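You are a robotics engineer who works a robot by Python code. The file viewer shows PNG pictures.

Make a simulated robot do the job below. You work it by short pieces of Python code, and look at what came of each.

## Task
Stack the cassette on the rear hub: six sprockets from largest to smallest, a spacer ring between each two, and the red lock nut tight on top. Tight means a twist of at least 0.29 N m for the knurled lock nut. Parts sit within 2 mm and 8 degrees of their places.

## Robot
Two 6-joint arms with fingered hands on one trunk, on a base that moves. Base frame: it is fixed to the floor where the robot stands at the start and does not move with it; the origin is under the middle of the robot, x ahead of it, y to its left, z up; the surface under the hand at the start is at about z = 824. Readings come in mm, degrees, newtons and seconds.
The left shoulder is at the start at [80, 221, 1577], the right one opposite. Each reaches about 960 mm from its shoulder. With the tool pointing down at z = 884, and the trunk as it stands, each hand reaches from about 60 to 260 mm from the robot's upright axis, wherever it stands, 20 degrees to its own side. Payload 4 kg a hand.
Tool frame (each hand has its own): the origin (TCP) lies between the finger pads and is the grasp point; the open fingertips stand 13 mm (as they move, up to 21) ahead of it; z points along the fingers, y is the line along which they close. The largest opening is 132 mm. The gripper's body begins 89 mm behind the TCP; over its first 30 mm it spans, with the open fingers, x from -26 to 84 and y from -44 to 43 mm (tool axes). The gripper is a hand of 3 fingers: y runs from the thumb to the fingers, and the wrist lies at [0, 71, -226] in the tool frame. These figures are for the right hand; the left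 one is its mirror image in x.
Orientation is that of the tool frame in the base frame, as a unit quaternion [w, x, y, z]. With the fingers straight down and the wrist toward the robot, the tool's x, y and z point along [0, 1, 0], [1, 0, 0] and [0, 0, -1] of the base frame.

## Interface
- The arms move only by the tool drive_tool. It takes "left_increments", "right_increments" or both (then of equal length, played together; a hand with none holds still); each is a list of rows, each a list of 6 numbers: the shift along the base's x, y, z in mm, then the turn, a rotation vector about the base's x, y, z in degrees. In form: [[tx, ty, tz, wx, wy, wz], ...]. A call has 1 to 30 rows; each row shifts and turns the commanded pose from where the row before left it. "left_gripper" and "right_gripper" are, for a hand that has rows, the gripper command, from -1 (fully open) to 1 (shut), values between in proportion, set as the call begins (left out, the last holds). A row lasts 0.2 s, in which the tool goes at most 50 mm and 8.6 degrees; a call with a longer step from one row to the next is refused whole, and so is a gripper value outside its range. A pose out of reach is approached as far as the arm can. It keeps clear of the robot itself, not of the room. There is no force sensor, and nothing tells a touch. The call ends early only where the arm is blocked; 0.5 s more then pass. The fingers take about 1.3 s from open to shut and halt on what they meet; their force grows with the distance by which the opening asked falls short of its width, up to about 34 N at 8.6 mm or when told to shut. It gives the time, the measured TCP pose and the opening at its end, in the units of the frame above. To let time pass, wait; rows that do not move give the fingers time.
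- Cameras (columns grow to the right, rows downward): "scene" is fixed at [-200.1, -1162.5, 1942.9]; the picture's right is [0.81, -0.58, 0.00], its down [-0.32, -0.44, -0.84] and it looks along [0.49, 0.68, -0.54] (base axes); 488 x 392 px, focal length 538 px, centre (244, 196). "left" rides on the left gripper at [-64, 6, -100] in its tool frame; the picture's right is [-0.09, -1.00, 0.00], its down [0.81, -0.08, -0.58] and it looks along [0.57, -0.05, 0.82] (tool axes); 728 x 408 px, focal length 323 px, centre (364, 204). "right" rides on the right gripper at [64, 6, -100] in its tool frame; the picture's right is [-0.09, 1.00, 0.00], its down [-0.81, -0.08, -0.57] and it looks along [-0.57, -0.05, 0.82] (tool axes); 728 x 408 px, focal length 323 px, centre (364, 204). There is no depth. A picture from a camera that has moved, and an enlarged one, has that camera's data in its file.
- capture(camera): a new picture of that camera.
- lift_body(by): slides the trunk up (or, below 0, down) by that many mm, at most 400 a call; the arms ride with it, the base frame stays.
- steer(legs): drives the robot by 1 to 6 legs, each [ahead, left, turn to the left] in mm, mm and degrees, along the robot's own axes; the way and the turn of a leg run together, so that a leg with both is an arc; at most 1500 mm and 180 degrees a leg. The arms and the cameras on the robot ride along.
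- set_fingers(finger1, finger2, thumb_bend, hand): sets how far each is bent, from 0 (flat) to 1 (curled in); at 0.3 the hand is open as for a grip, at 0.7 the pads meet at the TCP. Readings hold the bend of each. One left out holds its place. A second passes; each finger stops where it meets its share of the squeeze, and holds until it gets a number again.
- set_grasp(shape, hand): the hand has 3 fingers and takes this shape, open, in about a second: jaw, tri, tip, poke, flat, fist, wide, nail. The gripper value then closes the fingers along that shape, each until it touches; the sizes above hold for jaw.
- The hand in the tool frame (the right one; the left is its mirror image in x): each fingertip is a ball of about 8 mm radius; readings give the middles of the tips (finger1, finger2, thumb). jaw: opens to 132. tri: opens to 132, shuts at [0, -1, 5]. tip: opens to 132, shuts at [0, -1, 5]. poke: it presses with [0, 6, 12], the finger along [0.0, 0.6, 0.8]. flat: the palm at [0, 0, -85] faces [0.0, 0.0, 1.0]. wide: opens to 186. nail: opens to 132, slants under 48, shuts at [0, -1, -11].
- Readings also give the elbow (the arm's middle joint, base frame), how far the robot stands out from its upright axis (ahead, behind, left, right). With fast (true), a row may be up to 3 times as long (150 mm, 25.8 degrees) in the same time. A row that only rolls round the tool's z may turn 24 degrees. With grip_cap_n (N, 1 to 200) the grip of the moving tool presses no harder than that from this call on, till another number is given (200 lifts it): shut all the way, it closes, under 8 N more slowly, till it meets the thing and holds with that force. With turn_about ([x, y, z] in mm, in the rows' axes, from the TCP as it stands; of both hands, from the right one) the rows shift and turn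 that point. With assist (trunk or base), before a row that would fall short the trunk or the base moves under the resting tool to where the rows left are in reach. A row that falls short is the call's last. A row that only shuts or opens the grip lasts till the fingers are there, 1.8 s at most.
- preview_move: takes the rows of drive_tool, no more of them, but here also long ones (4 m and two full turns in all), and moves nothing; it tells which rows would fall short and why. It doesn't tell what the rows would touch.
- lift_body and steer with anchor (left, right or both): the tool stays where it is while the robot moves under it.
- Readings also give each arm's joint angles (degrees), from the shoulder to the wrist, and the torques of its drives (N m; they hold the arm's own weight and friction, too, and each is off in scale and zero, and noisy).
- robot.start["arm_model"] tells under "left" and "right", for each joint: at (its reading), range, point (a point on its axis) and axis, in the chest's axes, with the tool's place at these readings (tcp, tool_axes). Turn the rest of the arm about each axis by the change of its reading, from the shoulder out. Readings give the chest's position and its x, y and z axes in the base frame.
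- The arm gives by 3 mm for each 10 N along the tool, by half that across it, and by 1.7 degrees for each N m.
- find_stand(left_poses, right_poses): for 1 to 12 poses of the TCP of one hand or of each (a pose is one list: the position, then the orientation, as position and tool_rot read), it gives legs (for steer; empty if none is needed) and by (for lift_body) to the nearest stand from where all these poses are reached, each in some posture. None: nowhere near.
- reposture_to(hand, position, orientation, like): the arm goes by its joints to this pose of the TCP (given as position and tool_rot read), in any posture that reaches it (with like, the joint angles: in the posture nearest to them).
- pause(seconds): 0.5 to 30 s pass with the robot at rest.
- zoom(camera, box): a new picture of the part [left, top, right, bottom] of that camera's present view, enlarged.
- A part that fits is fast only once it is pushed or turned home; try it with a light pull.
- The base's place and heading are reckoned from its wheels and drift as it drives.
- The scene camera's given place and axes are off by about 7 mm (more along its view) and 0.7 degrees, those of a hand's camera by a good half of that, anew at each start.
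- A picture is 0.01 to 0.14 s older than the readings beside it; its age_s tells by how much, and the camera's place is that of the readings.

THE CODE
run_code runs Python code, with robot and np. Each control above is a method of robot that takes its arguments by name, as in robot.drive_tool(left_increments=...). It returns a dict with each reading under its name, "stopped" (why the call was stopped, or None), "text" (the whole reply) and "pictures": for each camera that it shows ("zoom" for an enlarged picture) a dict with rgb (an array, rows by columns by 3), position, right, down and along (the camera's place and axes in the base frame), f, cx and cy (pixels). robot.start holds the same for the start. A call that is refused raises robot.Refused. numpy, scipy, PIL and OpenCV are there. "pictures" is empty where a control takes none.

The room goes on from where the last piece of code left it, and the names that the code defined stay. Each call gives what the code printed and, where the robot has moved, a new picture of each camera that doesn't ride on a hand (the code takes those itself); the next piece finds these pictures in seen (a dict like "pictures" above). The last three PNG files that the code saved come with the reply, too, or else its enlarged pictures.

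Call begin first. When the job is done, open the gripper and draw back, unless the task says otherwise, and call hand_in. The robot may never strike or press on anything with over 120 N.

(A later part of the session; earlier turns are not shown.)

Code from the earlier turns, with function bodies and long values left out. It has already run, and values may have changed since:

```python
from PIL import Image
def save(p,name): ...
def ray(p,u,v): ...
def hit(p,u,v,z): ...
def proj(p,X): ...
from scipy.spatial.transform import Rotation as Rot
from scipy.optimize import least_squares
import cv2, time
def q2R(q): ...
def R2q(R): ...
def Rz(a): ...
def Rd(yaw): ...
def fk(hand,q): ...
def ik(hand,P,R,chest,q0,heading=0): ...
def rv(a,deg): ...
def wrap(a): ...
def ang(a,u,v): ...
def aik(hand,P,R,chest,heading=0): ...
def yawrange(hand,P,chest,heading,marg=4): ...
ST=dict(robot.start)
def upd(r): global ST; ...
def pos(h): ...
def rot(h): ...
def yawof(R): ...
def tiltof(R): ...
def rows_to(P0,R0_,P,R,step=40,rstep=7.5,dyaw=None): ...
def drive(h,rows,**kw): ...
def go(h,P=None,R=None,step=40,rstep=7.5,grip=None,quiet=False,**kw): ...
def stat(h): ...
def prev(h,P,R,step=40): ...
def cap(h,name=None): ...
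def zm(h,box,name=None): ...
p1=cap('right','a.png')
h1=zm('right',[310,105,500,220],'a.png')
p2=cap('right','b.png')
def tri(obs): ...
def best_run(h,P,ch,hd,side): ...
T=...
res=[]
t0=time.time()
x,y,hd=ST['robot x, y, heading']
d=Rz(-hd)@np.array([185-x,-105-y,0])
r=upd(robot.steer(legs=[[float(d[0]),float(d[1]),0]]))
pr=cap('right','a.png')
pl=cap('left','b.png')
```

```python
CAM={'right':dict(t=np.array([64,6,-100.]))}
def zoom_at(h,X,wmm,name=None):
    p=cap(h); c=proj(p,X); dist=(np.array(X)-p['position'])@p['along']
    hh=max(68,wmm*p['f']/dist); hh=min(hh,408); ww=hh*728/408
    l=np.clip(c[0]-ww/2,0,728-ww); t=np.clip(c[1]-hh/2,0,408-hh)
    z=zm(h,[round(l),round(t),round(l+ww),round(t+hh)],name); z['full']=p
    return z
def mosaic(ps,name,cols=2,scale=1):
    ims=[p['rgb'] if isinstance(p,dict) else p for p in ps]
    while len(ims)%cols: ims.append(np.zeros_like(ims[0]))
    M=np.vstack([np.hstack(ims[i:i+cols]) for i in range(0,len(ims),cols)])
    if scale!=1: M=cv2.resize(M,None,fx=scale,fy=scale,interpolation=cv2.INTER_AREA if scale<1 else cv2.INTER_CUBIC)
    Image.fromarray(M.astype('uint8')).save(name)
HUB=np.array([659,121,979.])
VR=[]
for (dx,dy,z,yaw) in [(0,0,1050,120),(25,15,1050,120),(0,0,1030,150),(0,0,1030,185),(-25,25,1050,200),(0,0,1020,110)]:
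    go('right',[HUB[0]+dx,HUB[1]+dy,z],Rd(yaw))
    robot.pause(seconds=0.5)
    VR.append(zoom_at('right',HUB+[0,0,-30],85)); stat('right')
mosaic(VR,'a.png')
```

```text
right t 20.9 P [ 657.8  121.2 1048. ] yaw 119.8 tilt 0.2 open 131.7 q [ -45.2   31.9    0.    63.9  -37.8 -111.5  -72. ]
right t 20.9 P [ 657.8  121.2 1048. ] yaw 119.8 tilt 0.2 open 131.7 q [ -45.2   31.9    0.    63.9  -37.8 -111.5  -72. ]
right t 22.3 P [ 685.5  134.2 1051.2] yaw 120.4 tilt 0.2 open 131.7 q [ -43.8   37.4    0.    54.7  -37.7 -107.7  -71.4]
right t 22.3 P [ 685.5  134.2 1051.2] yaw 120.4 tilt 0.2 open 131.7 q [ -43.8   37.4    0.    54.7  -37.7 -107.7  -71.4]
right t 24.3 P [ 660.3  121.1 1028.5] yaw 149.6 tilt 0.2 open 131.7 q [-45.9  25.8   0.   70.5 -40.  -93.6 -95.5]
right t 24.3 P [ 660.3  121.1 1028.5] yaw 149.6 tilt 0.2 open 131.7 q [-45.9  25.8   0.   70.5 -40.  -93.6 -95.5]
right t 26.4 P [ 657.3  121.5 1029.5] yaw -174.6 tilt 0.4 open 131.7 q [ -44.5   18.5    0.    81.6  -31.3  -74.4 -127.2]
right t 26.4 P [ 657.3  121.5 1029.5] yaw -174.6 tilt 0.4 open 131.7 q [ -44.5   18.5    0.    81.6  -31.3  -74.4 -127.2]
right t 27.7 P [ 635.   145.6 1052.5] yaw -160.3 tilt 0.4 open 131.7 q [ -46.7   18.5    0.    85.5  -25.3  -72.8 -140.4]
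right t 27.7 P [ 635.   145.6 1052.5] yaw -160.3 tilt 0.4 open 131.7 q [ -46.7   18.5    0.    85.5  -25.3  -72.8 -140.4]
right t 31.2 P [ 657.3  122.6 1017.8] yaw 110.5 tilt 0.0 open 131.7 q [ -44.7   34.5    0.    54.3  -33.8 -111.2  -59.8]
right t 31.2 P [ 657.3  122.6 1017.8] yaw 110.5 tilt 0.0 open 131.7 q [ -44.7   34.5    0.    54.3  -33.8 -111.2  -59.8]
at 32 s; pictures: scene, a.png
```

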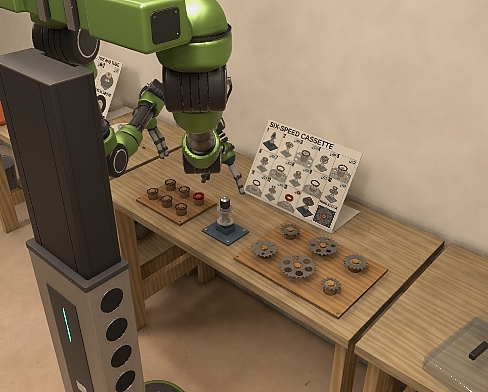

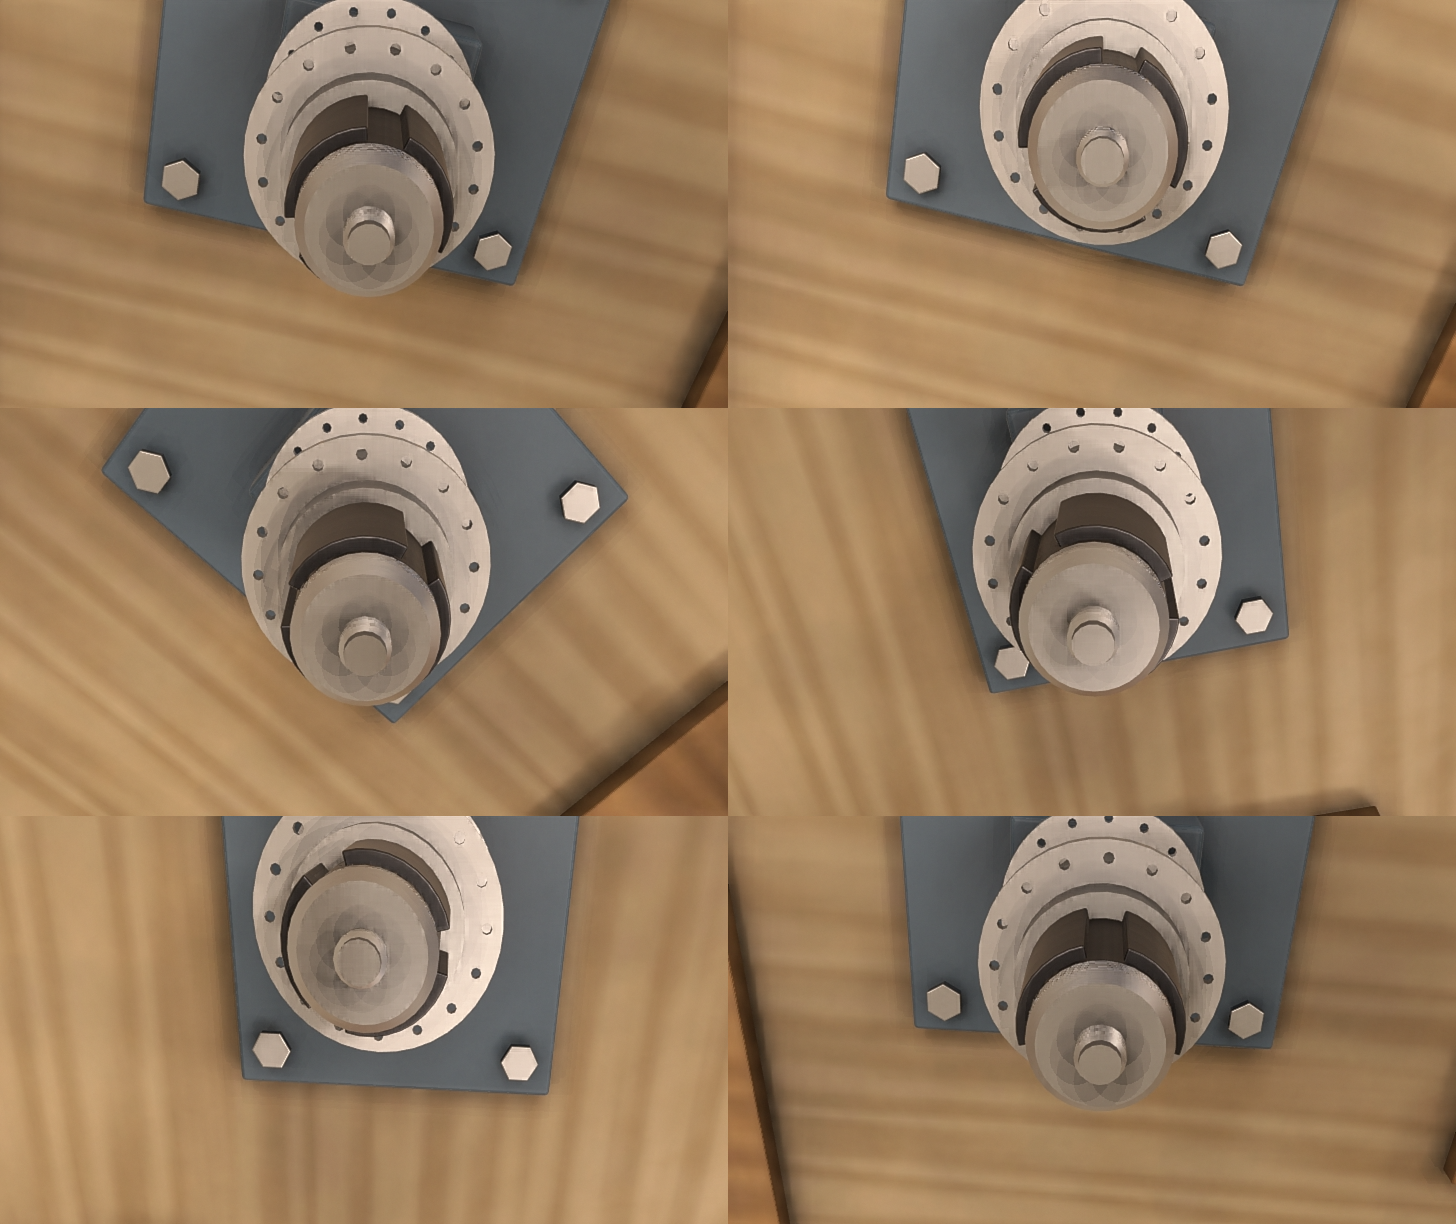

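```python
COR={'right':np.zeros(6),'left':np.zeros(6)}
def corr(p,h,c=None):
    c=COR[h] if c is None else c
    Rc=np.array([p['right'],p['down'],p['along']]).T
    U,_,Vt=np.linalg.svd(Rc); Rc=U@Vt
    Rn=Rc@Rot.from_rotvec(np.radians(c[3:])).as_matrix()
    q=dict(p); q['position']=np.array(p['position'])+Rc@c[:3]; q['right'],q['down'],q['along']=Rn.T
    return q
off=[(0,0),(728,0),(0,408),(728,408),(0,816),(728,816)]
ax_px=[(369,243),(1102,161),(365,654),(1093,645),(357,963),(1100,1063)]
bolts_px=[[(180,180),(493,252)],[(921,174),(1224,250)],[(149,472),(580,502)],[(1253,617),(1011,662)],[(271,1050),(519,1063)],[(943,1002),(1246,1021)]]
holes_px=[[(350,48),(395,49),(435,69),(464,104),(477,146),(475,189),(308,65),(277,97),(261,139),(262,182)],
[(997,89),(999,134),(1212,99),(1207,145),(1187,185),(1157,213),(1013,45),(1202,52),(1171,16),(1045,9)],
[(361,454),(406,462),(444,488),(467,524),(474,567),(465,608),(318,465),(283,493),(261,531),(258,575),(270,614)],
[(1073,447),(1118,447),(1160,466),(1190,498),(1204,540),(1202,583),(1032,465),(1003,498),(989,540),(992,583)],
[(298,828),(275,869),(269,916),(476,973),(451,1008),(417,1030),(487,929),(482,883),(460,839)],
[(1108,857),(1152,870),(1186,898),(1206,937),(1208,979),(1195,1017),(1064,864),(1026,887),(1002,923),(994,965),(1002,1005)]]
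X,e=tri([(VR[i],ax_px[i][0]-off[i][0],ax_px[i][1]-off[i][1]) for i in range(6)]); print(X,e)
for i in range(6):
    print(i,[hit(VR[i],u-off[i][0],v-off[i][1],834.3).round(1) for u,v in bolts_px[i]])
for zf in (925,930,935):
  for i in (0,3):
    H=np.array([hit(VR[i],u-off[i][0],v-off[i][1],zf) for u,v in holes_px[i]])-X
    print(zf,i,np.hypot(H[:,0],H[:,1]).round(1),np.degrees(np.arctan2(H[:,1],H[:,0])).round())
```

```text
[659.15 121.93 967.92] [array([-0.6, -4. ]), array([-7.4,  1.1]), array([ 1.2, -3.9]), array([-3.5,  5.7]), array([-2.7, 11.1]), array([-4.4, -3.7])]
0 [array([710.8,  79.1, 834.3]), array([690. , 183.1, 834.3])]
1 [array([710.5,  80.3, 834.3]), array([689.3, 184.2, 834.3])]
2 [array([710.8,  78.6, 834.3]), array([606. , 164.9, 834.3])]
3 [array([605.7, 162.7, 834.3]), array([689.6, 179.2, 834.3])]
4 [array([689. , 179.5, 834.3]), array([604.8, 162.5, 834.3])]
5 [array([710.4,  79.8, 834.3]), array([689.6, 183.5, 834.3])]
925 0 [26.6 26.8 26.5 26.  25.5 25.2 26.3 25.8 25.1 24.5] [-147. -168.  171.  150.  128.  106. -126. -105.  -83.  -60.]
925 3 [28.6 28.8 28.6 28.  26.7 25.3 27.9 26.6 25.  23.4] [ -82. -101. -121. -140. -160.  179.  -62.  -42.  -21.    2.]
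930 0 [27.5 27.6 27.2 26.3 25.3 24.5 27.  26.2 25.  23.8] [-148. -167.  173.  152.  131.  109. -128. -107.  -86.  -64.]
930 3 [29.4 29.7 29.3 28.5 26.7 24.8 28.6 27.  24.9 22.7] [ -82. -101. -119. -138. -157. -178.  -64.  -45.  -25.   -2.]
935 0 [28.3 28.5 27.8 26.6 25.1 23.8 27.7 26.6 25.1 23.3] [-148. -167.  175.  155.  135.  113. -129. -110.  -89.  -68.]
935 3 [30.2 30.5 30.  28.9 26.8 24.4 29.3 27.4 24.9 22.2] [ -83. -100. -118. -135. -154. -174.  -65.  -48.  -28.   -6.]
at 32 s; pictures: none, as the robot has not moved
```

```python
B0=np.array([[710.6,79.3],[689.6,182],[605.5,163],[626.6,60]])
obsB=[];obsH=[];obsA=[]
for i in range(6):
    ox,oy=off[i]
    obsA.append((i,ax_px[i][0]-ox+.5,ax_px[i][1]-oy+.5))
    for u,v in bolts_px[i]:
        Y=hit(VR[i],u-ox,v-oy,834.3); k=np.argmin(np.linalg.norm(B0-Y[:2],axis=1)); obsB.append((i,k,u-ox+.5,v-oy+.5))
    for u,v in holes_px[i]:
        Y=hit(VR[i],u-ox,v-oy,918)-X; a=np.degrees(np.arctan2(Y[1],Y[0])); obsH.append((i,a,u-ox+.5,v-oy+.5))
print(np.round([(o[1]%22.5) for o in obsH]))
ph=np.degrees(np.angle(np.mean([np.exp(1j*np.radians(o[1]*16)) for o in obsH])))/16; print(ph)
obsH=[(i,int(round((a-ph)/22.5)),u,v) for i,a,u,v in obsH]
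def resid(x,raw=False):
    c=x[:6]; cx,cy,zt,zf,rh,p,zb,rb,pb=x[6:15]
    V=[corr(v,'right',c) for v in VR]; r=[]
    for i,u,v in obsA: r+=list(proj(V[i],[cx,cy,zt])-[u,v])
    for i,k,u,v in obsB:
        a=np.radians(pb+90*k); r+=list((proj(V[i],[cx+rb*np.cos(a),cy+rb*np.sin(a),zb])-[u,v]))
    for i,k,u,v in obsH:
        a=np.radians(p+22.5*k); r+=list(proj(V[i],[cx+rh*np.cos(a),cy+rh*np.sin(a),zf])-[u,v])
    return np.r_[r,c[:3]/4,c[3:]/.4]
x0=np.r_[np.zeros(6),659,121,968,918,25,ph,834,67,-38]
def resid2(x):
    c=x[:6]; cx,cy,zt,zf,rh,p,zb=x[6:13]; B=x[13:19].reshape(3,2)
    V=[corr(v,'right',c) for v in VR]; r=[]
    for i,u,v in obsA: r+=list(proj(V[i],[cx,cy,zt])-[u,v])
    for i,k,u,v in obsB: r+=list((proj(V[i],[*B[k],zb])-[u,v]))
    for i,k,u,v in obsH:
        a=np.radians(p+22.5*k); r+=list(proj(V[i],[cx+rh*np.cos(a),cy+rh*np.sin(a),zf])-[u,v])
    return np.r_[r,c[:3]/4,c[3:]/.4]
s=least_squares(resid2,np.r_[x0[:13],B0[:3].ravel()]); print(s.x, np.sqrt(np.mean(s.fun**2)))
print(np.sqrt(np.diag(np.linalg.inv(s.jac.T@s.jac))))
rr=s.fun[:-6].reshape(-1,2); ids=[o[0] for o in obsA+obsB+obsH]
for i in range(6):
    m=np.array(ids)==i; print(i,rr[m].mean(0),rr[m].std(0),VR[i]['f'])
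```

```text
[11. 11. 11. 11. 11. 11. 11. 11. 12. 12. 10. 10. 12. 13. 14. 15.  9. 10.  9.  7. 12. 11. 10. 11. 11. 11. 11. 11. 11. 12. 11.  9. 11. 12. 14. 16. 16.  8.  6.
  6.  7.  6.  5.  6. 17. 17. 17. 16. 14. 12. 10. 10. 10. 11. 12. 13.  9. 10. 10. 11. 12.]
11.01479779972263
[ -2.77 -11.04  20.71   0.38   0.8   -1.57 660.33 121.39 948.81 896.69  25.37  13.18 807.75 714.78  79.55 690.13 183.23 606.25 163.44] 1.574939798483086
[0.29 1.95 2.73 0.11 0.1  0.09 0.05 0.05 3.3  3.24 0.05 0.12 3.42 0.43 0.25 0.32 0.4  0.3  0.4 ]
0 [ 1.03 -0.27] [0.7  0.35] 962.8
1 [-0.16  1.32] [0.8  0.68] 886.5
2 [ 1.43 -2.96] [0.54 0.83] 883.2
3 [-0.71  2.05] [0.52 0.61] 876.6
4 [-0.62 -0.75] [0.91 0.6 ] 895.6
5 [-1.17  0.77] [0.37 0.41] 844.0
at 32 s; pictures: none, as the robot has not moved
```

```python
for v in VR+[h1,p1,p2,pr]:
    Rc=np.array([v['right'],v['down'],v['along']]).T
    print(v['R'].T@(v['position']-v['P']), Rot.from_matrix(v['R'].T@Rc).as_euler('zyx',degrees=True))
print(ST['right_tool_rot'], ST['right_position'])
def Rt(yaw,tx=0,ty=0):
    # tool down at yaw, then tilted about its own x and y
    return Rd(yaw)@Rot.from_euler('xy',[tx,ty],degrees=True).as_matrix()
ch=np.array(ST['chest position'])
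cands=[(130,0,20,1030),(130,0,-20,1040),(130,20,0,1040),(130,-20,0,1040),(150,0,30,1030),(150,0,-30,1050),(150,25,0,1040),(150,-25,0,1040)]
for yaw,tx,ty,z in cands:
    R=Rt(yaw,tx,ty); P=np.array([659,121,968])-R[:,2]*80
    print(yaw,tx,ty,P,R[:,2],[(q.round(),round(m)) for q,m in aik('right',P,R,ch,12) if q[5]<0])
```

```text
[  64.33    5.59 -100.75] [ 96.31 -34.88   3.51]
[ 63.18   7.5  -99.46] [ 96.48 -34.74   3.67]
[  63.83    7.   -100.07] [ 96.5  -35.02   3.8 ]
[ 62.35   6.99 -99.37] [ 96.41 -34.84   3.81]
[  62.88    6.6  -101.06] [ 96.45 -34.97   3.56]
[ 65.05   6.5  -99.6 ] [ 96.63 -34.99   3.87]
[ 63.95   9.12 -99.66] [ 96.42 -34.91   3.72]
[ 63.95   9.12 -99.66] [ 96.42 -34.91   3.72]
[  64.03    5.97 -100.57] [ 96.28 -35.02   3.62]
[ 64.57   6.52 -97.39] [ 96.43 -34.85   3.59]
[0.0, -0.178, 0.984, 0.0] [657.3, 122.6, 1017.8]
130 0 20 [ 679.96  138.59 1043.18] [-0.26 -0.22 -0.94] []
130 0 -20 [ 638.04  103.41 1043.18] [ 0.26  0.22 -0.94] [(array([-49.,  14.,   0.,  88., -44., -98., -69.]), 17)]
130 20 0 [ 641.41  141.96 1043.18] [ 0.22 -0.26 -0.94] [(array([ -54.,   40.,    0.,   42.,  -55., -108.,  -69.]), 7)]
130 -20 0 [ 676.59  100.04 1043.18] [-0.22  0.26 -0.94] [(array([ -34.,   26.,    0.,   73.,  -20., -101.,  -87.]), 14)]
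150 0 30 [ 679.    155.64 1037.28] [-0.25 -0.43 -0.87] []
150 0 -30 [ 639.     86.36 1037.28] [ 0.25  0.43 -0.87] [(array([-45.,   1.,   0., 100., -40., -74., -80.]), 41)]
150 25 0 [ 629.72  137.9  1040.5 ] [ 0.37 -0.21 -0.91] [(array([-59.,  28.,   0.,  59., -64., -99., -84.]), 16)]
150 -25 0 [ 688.28  104.1  1040.5 ] [-0.37  0.21 -0.91] [(array([ -32.,   30.,    0.,   67.,  -14.,  -92., -107.]), 23)]
at 32 s; pictures: none, as the robot has not moved
```

```python
CMD={h:[pos(h),rot(h)] for h in('left','right')}
LOG=[]
def mv(h,P=None,R=None,step=40,rstep=7.5,grip=None,quiet=False,hold=0,**kw):
    P0,R0c=CMD[h]
    P=P0 if P is None else np.array(P,float); R=R0c if R is None else R
    if grip is not None: kw[h+'_gripper']=float(grip)
    rows=rows_to(P0,R0c,P,R,step,rstep)+[[0.]*6]*hold
    r=drive(h,rows,**kw)
    CMD[h]=[P.copy(),R.copy()]
    e=pos(h)-P; er=Rot.from_matrix(rot(h)@R.T).as_rotvec(degrees=True)
    LOG.append((h,P.copy(),R.copy(),e,er))
    bad=r.get('stopped') or np.linalg.norm(e)>6 or np.linalg.norm(er)>2.5 or 'short' in r['text']
    if not quiet or bad: print(h,'t',ST['t'],'cmd',P,'yaw %.1f'%yawof(R),'err',e,er,'open',ST[h+'_opening'],'q',np.array(ST[h+'_joint angles']).round())
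    if bad:
        print(r['text'][:400]); raise RuntimeError('move off target')
    return r
def rel(h,d=(0,0,0),dyaw=0,**kw): return mv(h,CMD[h][0]+np.array(d,float),Rz(dyaw)@CMD[h][1],**kw)
VT=[]
for yaw,tx,ty in [(130,0,-20),(150,0,-30),(150,25,0),(150,-25,0),(190,0,10),(170,0,0)]:
    R=Rt(yaw,tx,ty); P=np.array([659,121,968])-R[:,2]*80
    mv('right',P,R,hold=2)
    VT.append(zoom_at('right',[659,121,935],95))
mosaic(VT,'a.png')
```

```text
right t 33.3 cmd [ 638.04  103.41 1043.18] yaw 130.0 err [-0.14  1.19  1.52] [-0.09 -0.12 -0.25] open 131.7 q [-50.  13.   0.  89. -45. -98. -69.]
right t 34.5 cmd [ 639.     86.36 1037.28] yaw 150.0 err [0.1  1.74 0.32] [ 0.2  -0.1  -0.23] open 131.7 q [-45.   1.   0. 100. -41. -74. -79.]
right t 36.5 cmd [ 629.72  137.9  1040.5 ] yaw 150.0 err [ 0.98 -0.4   0.2 ] [ 0.19 -0.25  0.08] open 131.7 q [-59.  27.   0.  61. -64. -99. -84.]
right t 38.6 cmd [ 688.28  104.1  1040.5 ] yaw 150.0 err [-0.28 -0.7   0.4 ] [ 0.1  -0.07 -0.17] open 131.7 q [ -32.   29.    0.   68.  -14.  -93. -107.]
right t 40.5 cmd [ 656.59  134.68 1046.78] yaw -170.0 err [-0.09  0.82 -0.58] [ 0.14  0.15 -0.08] open 131.7 q [ -48.   25.    0.   74.  -36.  -79. -133.]
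right t 41.9 cmd [ 659.  121. 1048.] yaw 170.0 err [ 1.8  0.8 -0.9] [ 0.32 -0.03 -0.07] open 131.7 q [ -45.   22.    0.   80.  -36.  -85. -115.]
at 42 s; pictures: scene, a.png
```

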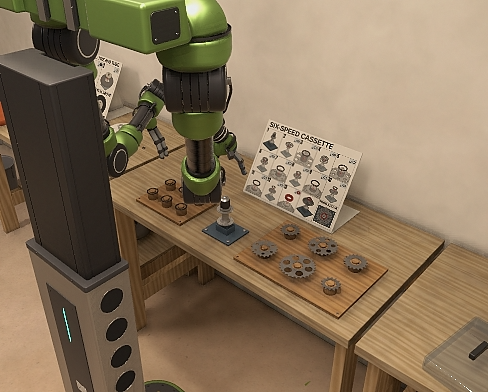

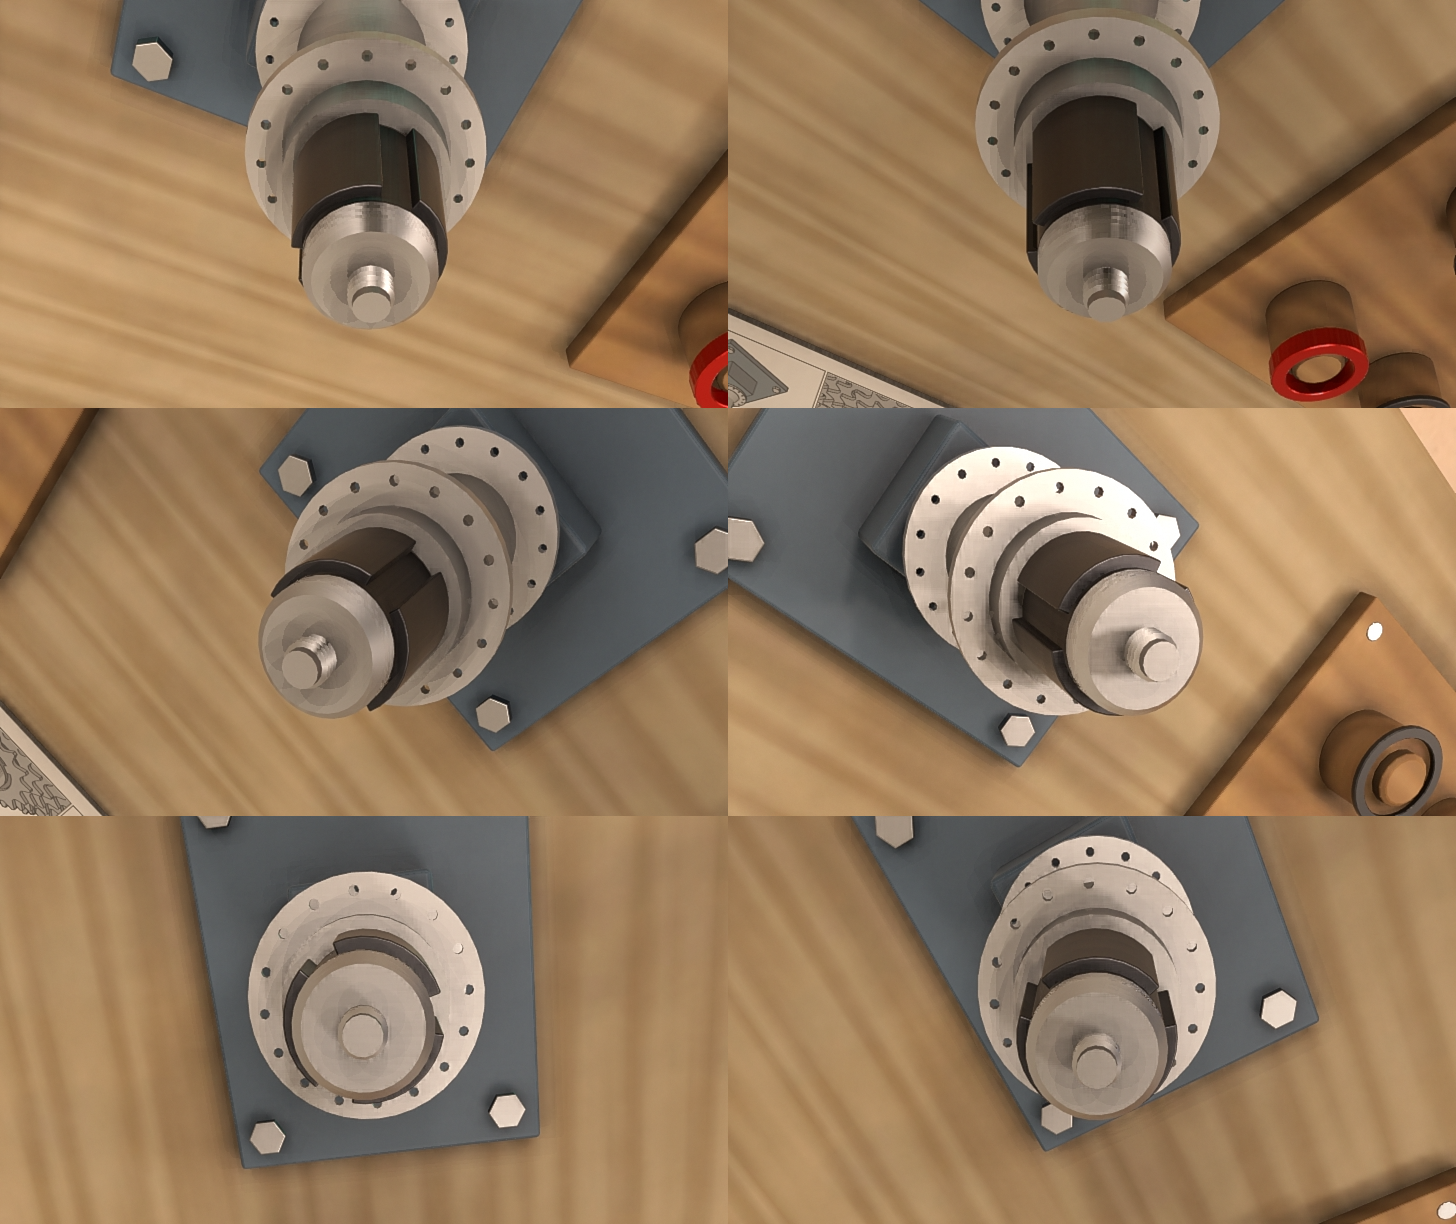

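```python
VA=VR+VT
ax2=[(370,306),(1106,309),(299,667),(1159,662),(362,1036),(1096,1069)]
b2=[[(151,62)],[],[(293,476),(492,715)],[(1017,731)],[(267,1138),(507,1112)],[(1278,1010)]]
h2=[[(367,56),(411,65),(446,90),(466,124),(469,163),(458,199),(323,65),(287,90),(266,124),(261,163),(272,199)],
[(1093,34),(1139,40),(1176,62),(1198,94),(1203,130),(1192,164),(1049,45),(1014,71),(994,105),(992,140),(1006,173)],
[(323,510),(355,487),(393,480),(434,492),(468,520),(489,560),(492,603),(482,643),(458,673),(425,690)],
[(1019,501),(1059,487),(1098,492),(1131,513),(1153,546),(988,531),(970,573),(968,616),(981,655),(1007,684),(1041,699)],
[(353,890),(395,892),(469,989),(463,1031),(444,1067),(414,1092),(377,1103),(339,1101),(305,1083),(278,1053),(265,1014),(265,972),(283,933),(314,904)],
[(1088,884),(1131,889),(1167,911),(1191,946),(1199,987),(1192,1029),(1047,896),(1015,923),(996,961),(995,1003),(1007,1042)]]
obsA=[];obsB=[];obsH=[]
AX=ax_px+ax2; BB=bolts_px+b2; HH=holes_px+h2
for i in range(12):
    ox,oy=off[i%6]; v_=VA[i]
    obsA.append((i,AX[i][0]-ox+.5,AX[i][1]-oy+.5))
    for u,v in BB[i]:
        Y=hit(v_,u-ox,v-oy,832); k=np.argmin(np.linalg.norm(B0-Y[:2],axis=1)); obsB.append((i,k,u-ox+.5,v-oy+.5))
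    for u,v in HH[i]:
        Y=hit(v_,u-ox,v-oy,918)-X; a=np.degrees(np.arctan2(Y[1],Y[0])); obsH.append((i,int(round((a-12)/22.5)),u-ox+.5,v-oy+.5))
print(sorted(set(o[1] for o in obsB)))
def pert(p,d):
    # d: shift (mm) and turn (deg) of the camera in the base frame
    q=dict(p); R=Rot.from_rotvec(np.radians(d[3:])).as_matrix()
    q['position']=p['position']+d[:3]
    for k in('right','down','along'): q[k]=R@p[k]
    return q
def resid3(x):
    c=x[:6]; cx,cy,zt,zf,rh,p,zb=x[6:13]; B=x[13:21].reshape(4,2); D=x[21:].reshape(-1,6)
    V=[pert(corr(v,'right',c),D[i]) for i,v in enumerate(VA)]; r=[]
    for i,u,v in obsA: r+=list(proj(V[i],[cx,cy,zt])-[u,v])
    for i,k,u,v in obsB: r+=list((proj(V[i],[*B[k],zb])-[u,v]))
    for i,k,u,v in obsH:
        a=np.radians(p+22.5*k); r+=list(proj(V[i],[cx+rh*np.cos(a),cy+rh*np.sin(a),zf])-[u,v])
    return np.r_[np.array(r)/.7,c[:3]/4,c[3:]/.5,(D/np.array([.4,.4,.4,.1,.1,.1])).ravel(),(B-B0).ravel()/20]
s=least_squares(resid3,np.r_[x0[:13],B0.ravel(),np.zeros(72)],loss='soft_l1'); print(s.x[:21], np.sqrt(np.mean(s.fun**2)))
print(np.sqrt(np.diag(np.linalg.inv(s.jac.T@s.jac)))[:21])
print(s.x[21:].reshape(-1,6))
SR=s
```

```text
[np.int64(0), np.int64(1), np.int64(2)]
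[ -1.56   2.38   0.65   0.37   0.02  -0.6  660.73 121.23 971.1  918.17  25.64  11.95 828.18 715.07  77.44 692.51 183.19 606.86 165.08 626.6   60.  ] 0.7160596051519723
[ 0.41  0.84  1.84  0.08  0.12  0.16  0.39  0.38  0.83  0.98  0.26  0.2   1.93  0.85  0.65  0.67  0.83  0.66  0.7  20.   20.  ]
[[-0.21  0.5  -0.    0.02  0.01 -0.03]
 [ 0.5  -0.16  0.04 -0.02 -0.06 -0.03]
 [-0.66 -0.35  0.09 -0.06  0.04  0.02]
 [ 0.46 -0.02  0.09  0.05  0.05  0.02]
 [ 0.01 -0.08 -0.54  0.05 -0.09  0.02]
 [ 0.26 -0.06 -0.03  0.02  0.   -0.  ]
 [-0.18  0.25  0.28  0.02  0.06  0.06]
 [ 0.73 -0.13  0.05  0.01 -0.08 -0.06]
 [-0.14  0.03 -0.23 -0.    0.08 -0.02]
 [-0.85 -0.25 -0.22 -0.03  0.07  0.06]
 [-0.21  0.71 -0.04 -0.01 -0.02 -0.02]
 [ 0.21 -0.    0.46  0.05 -0.06  0.01]]
at 42 s; pictures: none, as the robot has not moved
```

```python
COR['right']=SR.x[:6].copy(); D=SR.x[21:].reshape(-1,6)
VC=[pert(corr(v,'right'),D[i]) for i,v in enumerate(VA)]
HC=SR.x[6:8].copy()
def pol(Y): return np.array([np.hypot(*(Y[:2]-HC)),np.degrees(np.arctan2(Y[1]-HC[1],Y[0]-HC[0])),Y[2]])
def T(l): 
    Y,e=tri([(VC[i],u-off[i%6][0]+.5,v-off[i%6][1]+.5) for i,u,v in l]); return pol(Y),np.abs(e).max()
print(T([(0,366,128),(5,1084,949),(6,381,187),(7,1143,186),(8,371,578)]))
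print(T([(0,410,139),(5,1130,951),(6,419,205),(7,1169,210),(8,398,608)]))
print('bottom',T([(0,367,95),(5,1087,910),(6,379,115),(7,1137,103),(8,412,539)]))
print('bottom',T([(0,408,105),(5,1128,912),(6,415,131),(7,1161,127),(8,437,571)]))
def crop(p,c,w,h,k):
    l,t=int(c[0]-w/2),int(c[1]-h/2); l=max(0,min(l,728-w)); t=max(0,min(t,408-h))
    q=dict(p); q['rgb']=cv2.resize(p['rgb'][t:t+h,l:l+w],None,fx=k,fy=k,interpolation=cv2.INTER_CUBIC); q['f']=p['f']*k; q['cx']=(p['cx']-l)*k; q['cy']=(p['cy']-t)*k
    return q
def circ(c,r,z,a0=0,a1=360,n=90):
    a=np.radians(np.linspace(a0,a1,n)); return np.c_[c[0]+r*np.cos(a),c[1]+r*np.sin(a),np.full(n,z)]
def draw(p,curves,col=(0,255,0),dots=True,im=None):
    im=np.ascontiguousarray(p['rgb'].copy()) if im is None else im
    for C in curves:
        U=proj(p,C)-.5
        if dots:
            for u in U: cv2.circle(im,(int(round(u[0]*8)),int(round(u[1]*8))),8,col,-1,cv2.LINE_AA,3)
        else: cv2.polylines(im,[np.round(U*8).astype(np.int32)],False,col,1,cv2.LINE_AA,3)
    return im
ims=[]
for i in (1,6,7,8):
    q=crop(VC[i],proj(VC[i],[*HC,945]),260,260,3); ims.append(q['rgb'])
mosaic(ims,'a.png')
```

```text
(array([  16.25, -153.52,  952.07]), np.float64(4.5))
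(array([ 16.5 , 175.78, 952.8 ]), np.float64(4.9))
bottom (array([  17.4 , -153.13,  927.36]), np.float64(2.8))
bottom (array([ 17.13, 176.6 , 927.07]), np.float64(2.7))
at 42 s; pictures: a.png
```

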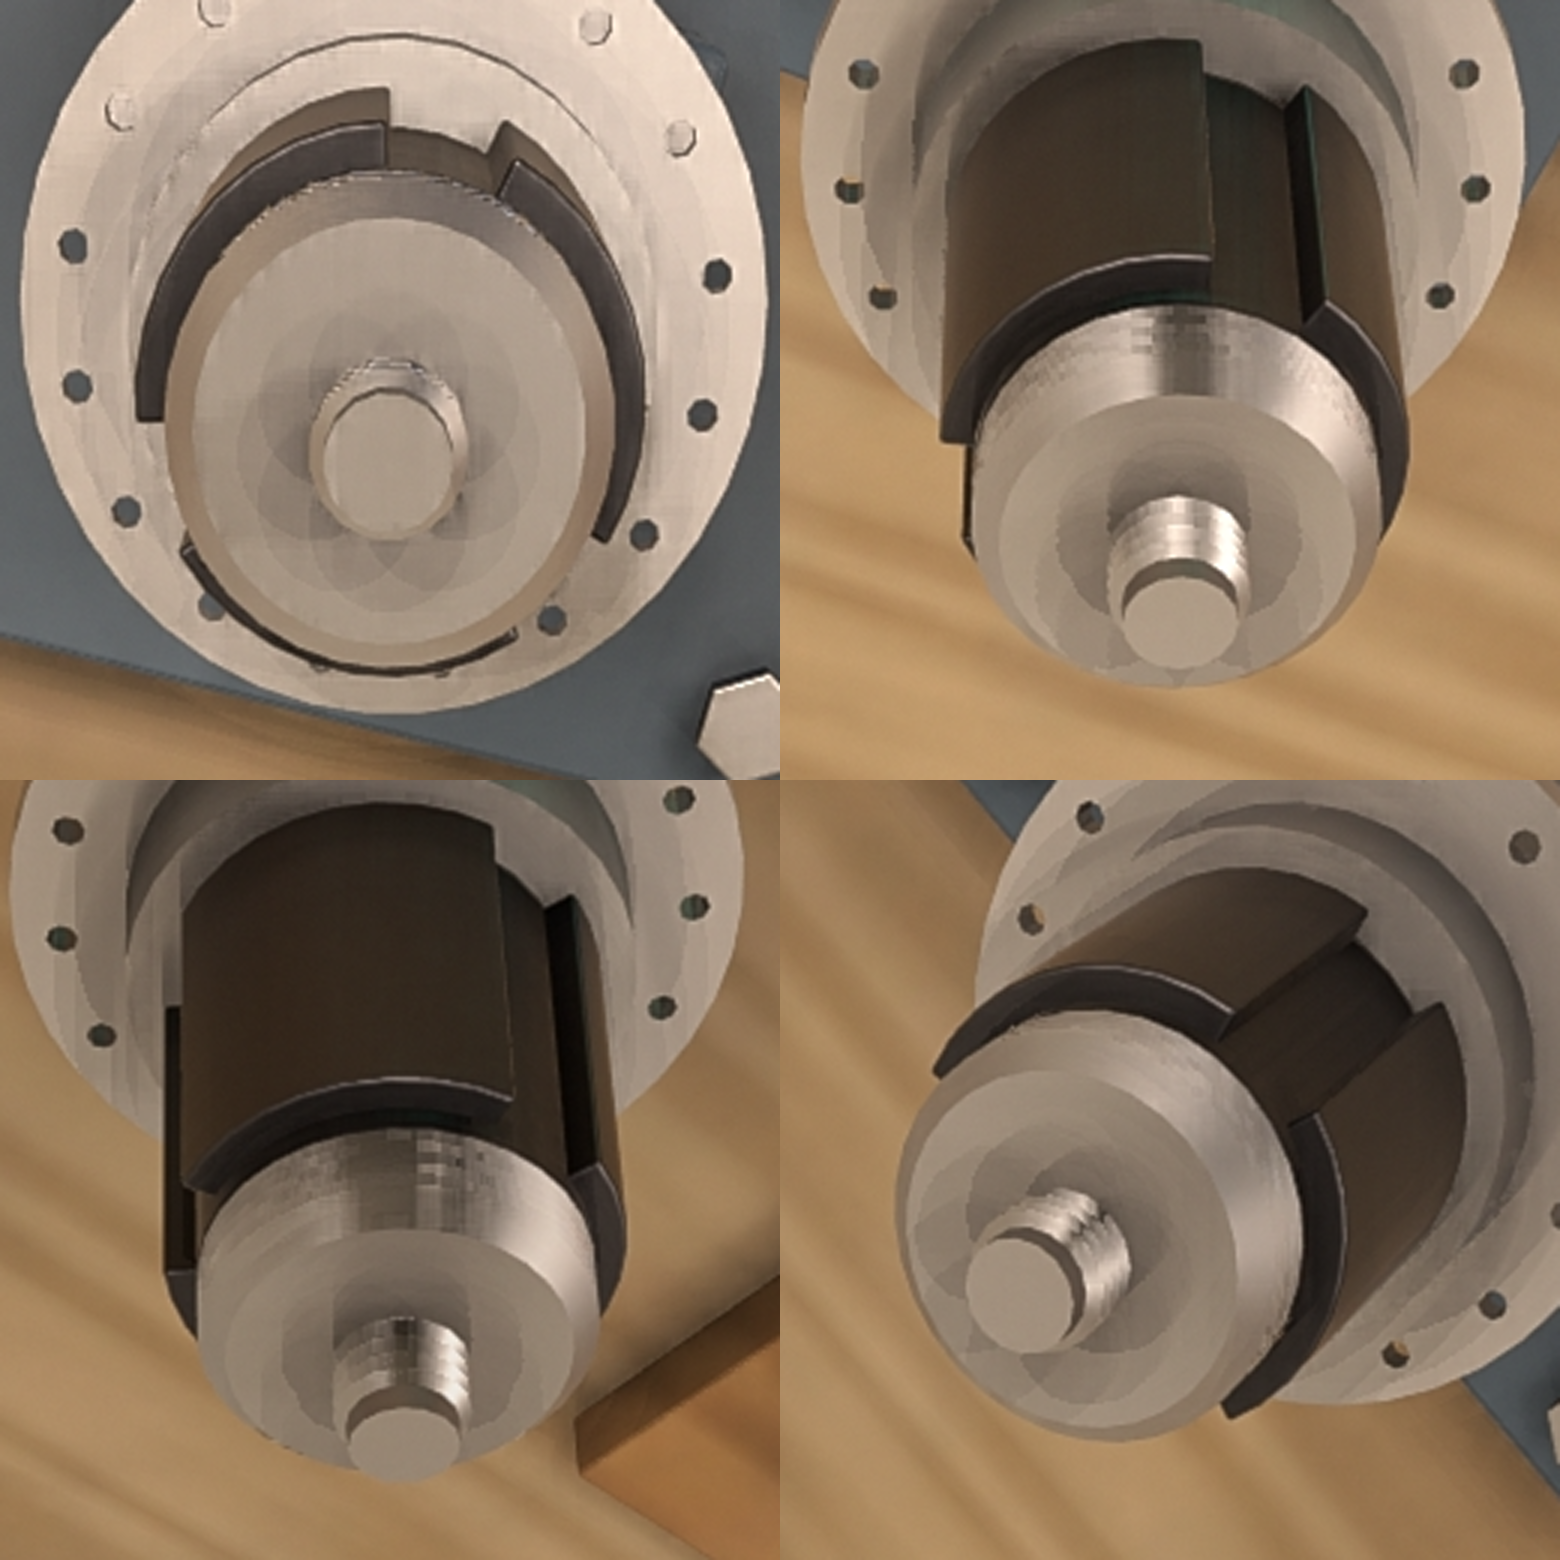

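```python
Q=[crop(VC[i],proj(VC[i],[*HC,945]),260,260,3) for i in (1,6,7,8)]; qo=[(0,0),(780,0),(0,780),(780,780)]
def fitrz(l,z0=955):
    def f(x): return [np.hypot(*(hit(Q[i],u-qo[i][0],v-qo[i][1],x[1])[:2]-HC))-x[0] for i,u,v in l]
    s=least_squares(f,[15,z0]); return s.x,s.fun
print('chamfer top',fitrz([(0,390,217),(0,192,430),(0,586,430),(0,390,645),(1,1175,397),(1,1000,545),(1,1355,555),(2,400,1230),(2,223,1340),(2,573,1350),(3,1070,1071),(3,1236,1250),(3,905,1220)]))
print('thread bottom',fitrz([(1,1175,305),(2,400,1127),(3,1100,1010),(3,1302,1230),(0,400,169),(1,1010,385),(1,1345,390)]))
print('spline top',fitrz([(0,383,122),(0,518,162),(0,137,418),(0,608,541),(0,645,390),(1,1210,257),(1,1328,302),(1,943,438),(2,512,1098),(2,400,1077),(2,185,1185),(2,603,1165),(3,1232,1016),(3,1318,1117),(3,935,1073),(3,1230,1418),(3,1345,1230),(3,1090,965)]))
print('spline bottom',fitrz([(0,388,88),(0,506,122),(1,1200,42),(1,1306,87),(1,1100,50),(2,491,826),(2,573,895),(2,370,803),(2,166,1007),(3,1367,912),(3,1443,1004),(3,1260,868),(3,1467,1110)],927))
print('shoulder',fitrz([(0,400,35),(3,1260,825),(3,1500,1060),(2,128,960),(2,635,950),(1,915,200),(1,1418,200)],927))
print('axle top',fitrz([(0,390,392),(0,323,460),(0,455,462),(0,390,532),(1,1180,577),(1,1180,668),(1,1123,622),(1,1238,622),(2,402,1407),(2,402,1483),(3,1018,1240),(3,1018,1353)],971))
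for i,u,v in [(0,383,122),(0,518,162),(0,137,418),(0,608,541),(0,182,551),(0,517,640),(1,1210,257),(1,1328,302),(1,943,438),(2,512,1098),(2,185,1185),(2,603,1165),(2,165,1272),(3,1232,1016),(3,1318,1117),(3,935,1073),(3,1230,1418)]:
    print(i,pol(hit(Q[i],u-qo[i][0],v-qo[i][1],953.3)))
```

```text
chamfer top (array([ 12.84, 963.54]), array([ 0.07,  0.03, -0.03, -0.03, -0.  , -0.07, -0.06,  0.06,  0.17, -0.11, -0.02, -0.12,  0.12]))
thread bottom (array([ 14.59, 955.81]), array([ 0.08,  0.05,  0.05, -0.04,  0.24, -0.1 , -0.28]))
spline top (array([ 17.19, 953.99]), array([ 0.13, -0.01,  0.13,  0.04,  0.14,  0.09,  0.04, -0.02,  0.09,  0.13, -0.11,  0.24, -0.43, -0.21, -0.13, -0.03, -0.11,  0.  ]))
spline bottom (array([ 17.21, 926.44]), array([ 0.09,  0.03,  0.03, -0.09,  0.06, -0.02, -0.01,  0.08, -0.05, -0.21, -0.09,  0.1 ,  0.08]))
shoulder (array([ 20.31, 926.56]), array([ 0.3 ,  0.1 , -0.07, -0.14, -0.1 , -0.03, -0.07]))
axle top (array([  4.07, 971.43]), array([ 0.1 ,  0.03,  0.12, -0.1 ,  0.02, -0.11, -0.02, -0.06,  0.07,  0.02, -0.26,  0.19]))
0 [  17.27 -152.77  953.3 ]
0 [ 17.14 176.61 953.3 ]
0 [ 17.39 -63.23 953.3 ]
0 [ 17.34  87.14 953.3 ]
0 [ 17.2  -33.03 953.3 ]
0 [ 17.46  56.79 953.3 ]
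1 [  16.84 -153.04  953.3 ]
1 [ 16.91 175.8  953.3 ]
1 [ 17.15 -62.55 953.3 ]
2 [  16.75 -154.25  953.3 ]
2 [ 16.82 -60.84 953.3 ]
2 [ 17.18 173.84 953.3 ]
2 [ 17.29 -30.86 953.3 ]
3 [  16.45 -152.59  953.3 ]
3 [ 16.65 175.85 953.3 ]
3 [ 17.26 -61.38 953.3 ]
3 [ 17.32  85.47 953.3 ]
at 42 s; pictures: none, as the robot has not moved
```

```python
HUBD=dict(c=HC,zs=926.5,zsp=954.0,rsp=17.2,rth=14.6,zch=963.5,rch=12.84,ztop=971.4,g=192.0)
def ortho(p,c,z,half,ppm=8):
    n=int(2*half*ppm); g=(np.arange(n)+.5)/ppm-half
    # picture: right = +x, up = +y
    Xg,Yg=np.meshgrid(c[0]+g,c[1]-g); U=proj(p,np.stack([Xg,Yg,np.full_like(Xg,z)],-1))-.5
    return cv2.remap(p['rgb'],U[...,0].astype('f4'),U[...,1].astype('f4'),cv2.INTER_CUBIC)
SP={28:[708,-205],24:[846,-178],21:[683,-73],18:[870,-302],16:[819,-45],14:[727,-328]}
mv('right',[690,-120,1040],Rd(140))
SV={28:[]}
for yaw,d in [(110,10),(170,10),(80,-10)]:
    R=Rd(yaw); P=np.array([*SP[28],950.])-R[:,0]*d
    mv('right',P,R,hold=2)
    SV[28].append(corr(zoom_at('right',[*SP[28],862],125),'right'))
mosaic([ortho(p,SP[28],862,66,5) for p in SV[28]],'a.png',3)
z=zm('scene',[230,170,350,290],'b.png')
```

```text
right t 44.0 cmd [ 690. -120. 1040.] yaw 140.0 err [-0.6  0.6 -2.2] [ 0.16  0.2  -0.2 ] open 131.7 q [ -23.    3.    0.  104.  -38.  -93. -112.]
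right t 45.4 cmd [ 717.4  -201.58  950.  ] yaw 110.0 err [ 0.9  -1.52  0.6 ] [ 0.27 -0.19 -0.19] open 131.7 q [-11.   6.   0.  86. -40. -93. -88.]
right t 48.5 cmd [ 709.74 -195.15  950.  ] yaw 170.0 err [-1.04 -0.05  0.1 ] [ 0.31 -0.19 -0.3 ] open 131.7 q [  -8.   -5.    0.   97.  -22.  -58. -144.]
right t 51.6 cmd [ 698.15 -203.26  950.  ] yaw 80.0 err [-1.65  1.36 -1.9 ] [-0.14 -0.33 -0.33] open 131.7 q [ -11.    8.    0.   82.  -35. -111.  -63.]
at 52 s; pictures: scene, a.png, b.png
```

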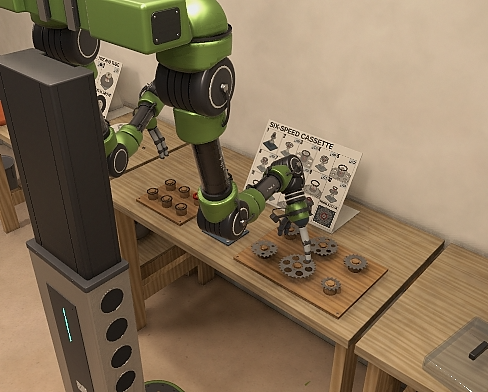

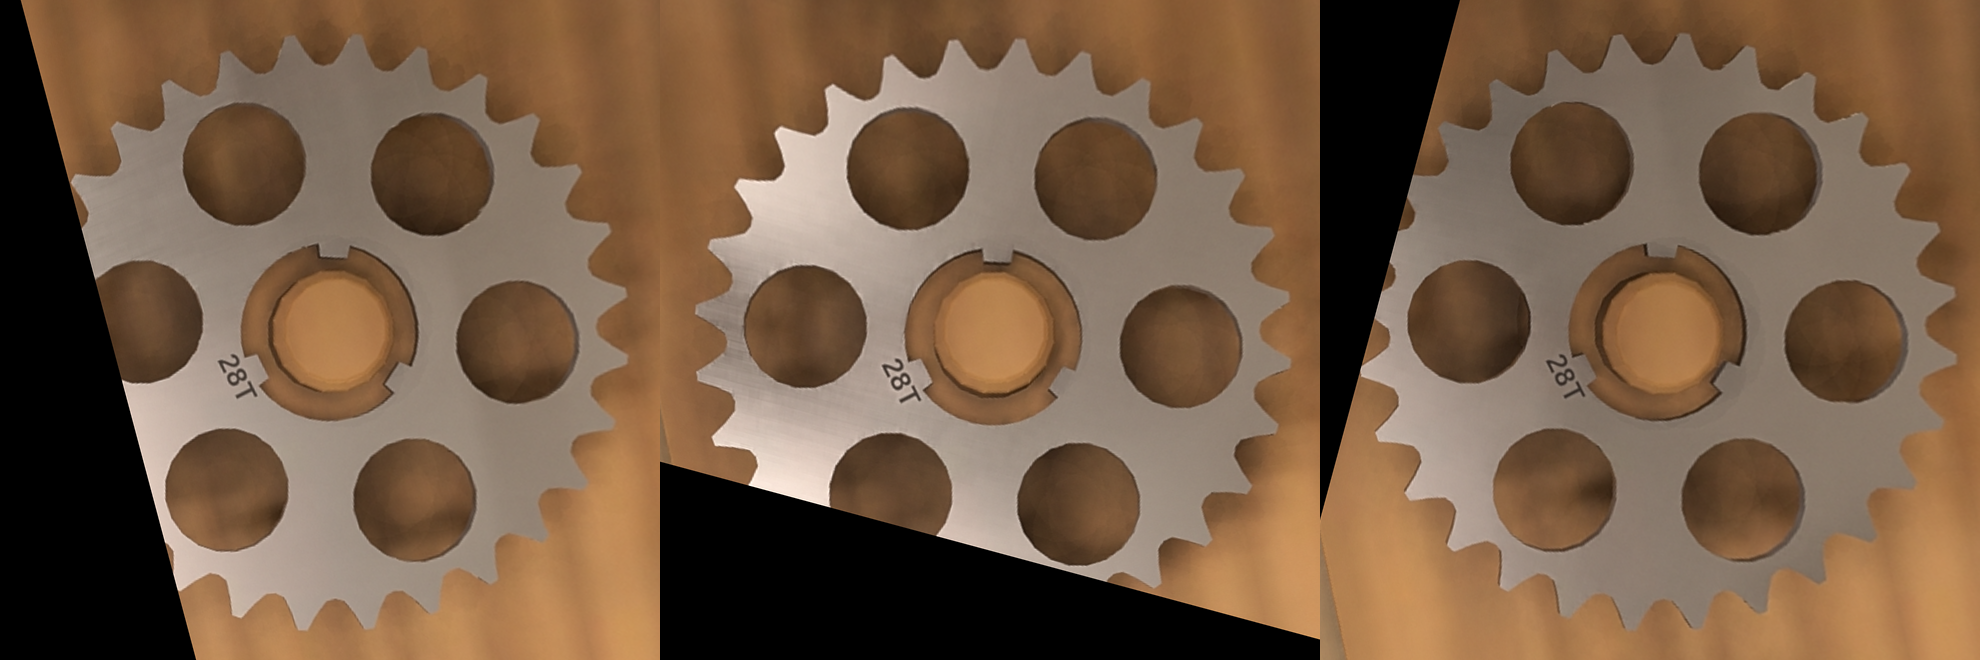

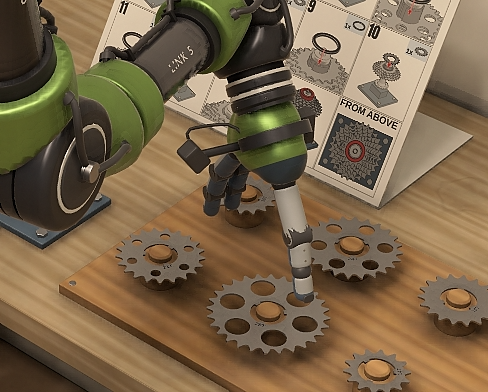

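```python
for n in (14,18,24,16,21):
    SV[n]=[]
    for yaw,d in [(115,-10),(165,-10)]:
        R=Rd(yaw); P=np.array([*SP[n],935.])+R[:,0]*(0 if n<20 else 8)
        o=[(q.round(),round(m)) for q,m in aik('right',P,R,np.array(ST['chest position']),12) if q[5]<0]
        if not o or o[0][1]<3: print('skip',n,yaw,o); continue
        mv('right',P,R,hold=2,quiet=True)
        SV[n].append(corr(zoom_at('right',[*SP[n],862],n*4.1+22),'right'))
ims=[]
for n in (24,21,18,16,14):
    for p in SV[n]: ims.append(ortho(p,SP[n],862,55,4.5))
mosaic(ims,'a.png',4)
stat('right')
```

```text
right t 73.3 P [679.5 -79.3 935.1] yaw 164.7 tilt 0.2 open 131.7 q [ -26.6    0.9    0.    88.7  -34.2  -67.2 -118.8]
at 73 s; pictures: scene, a.png
```

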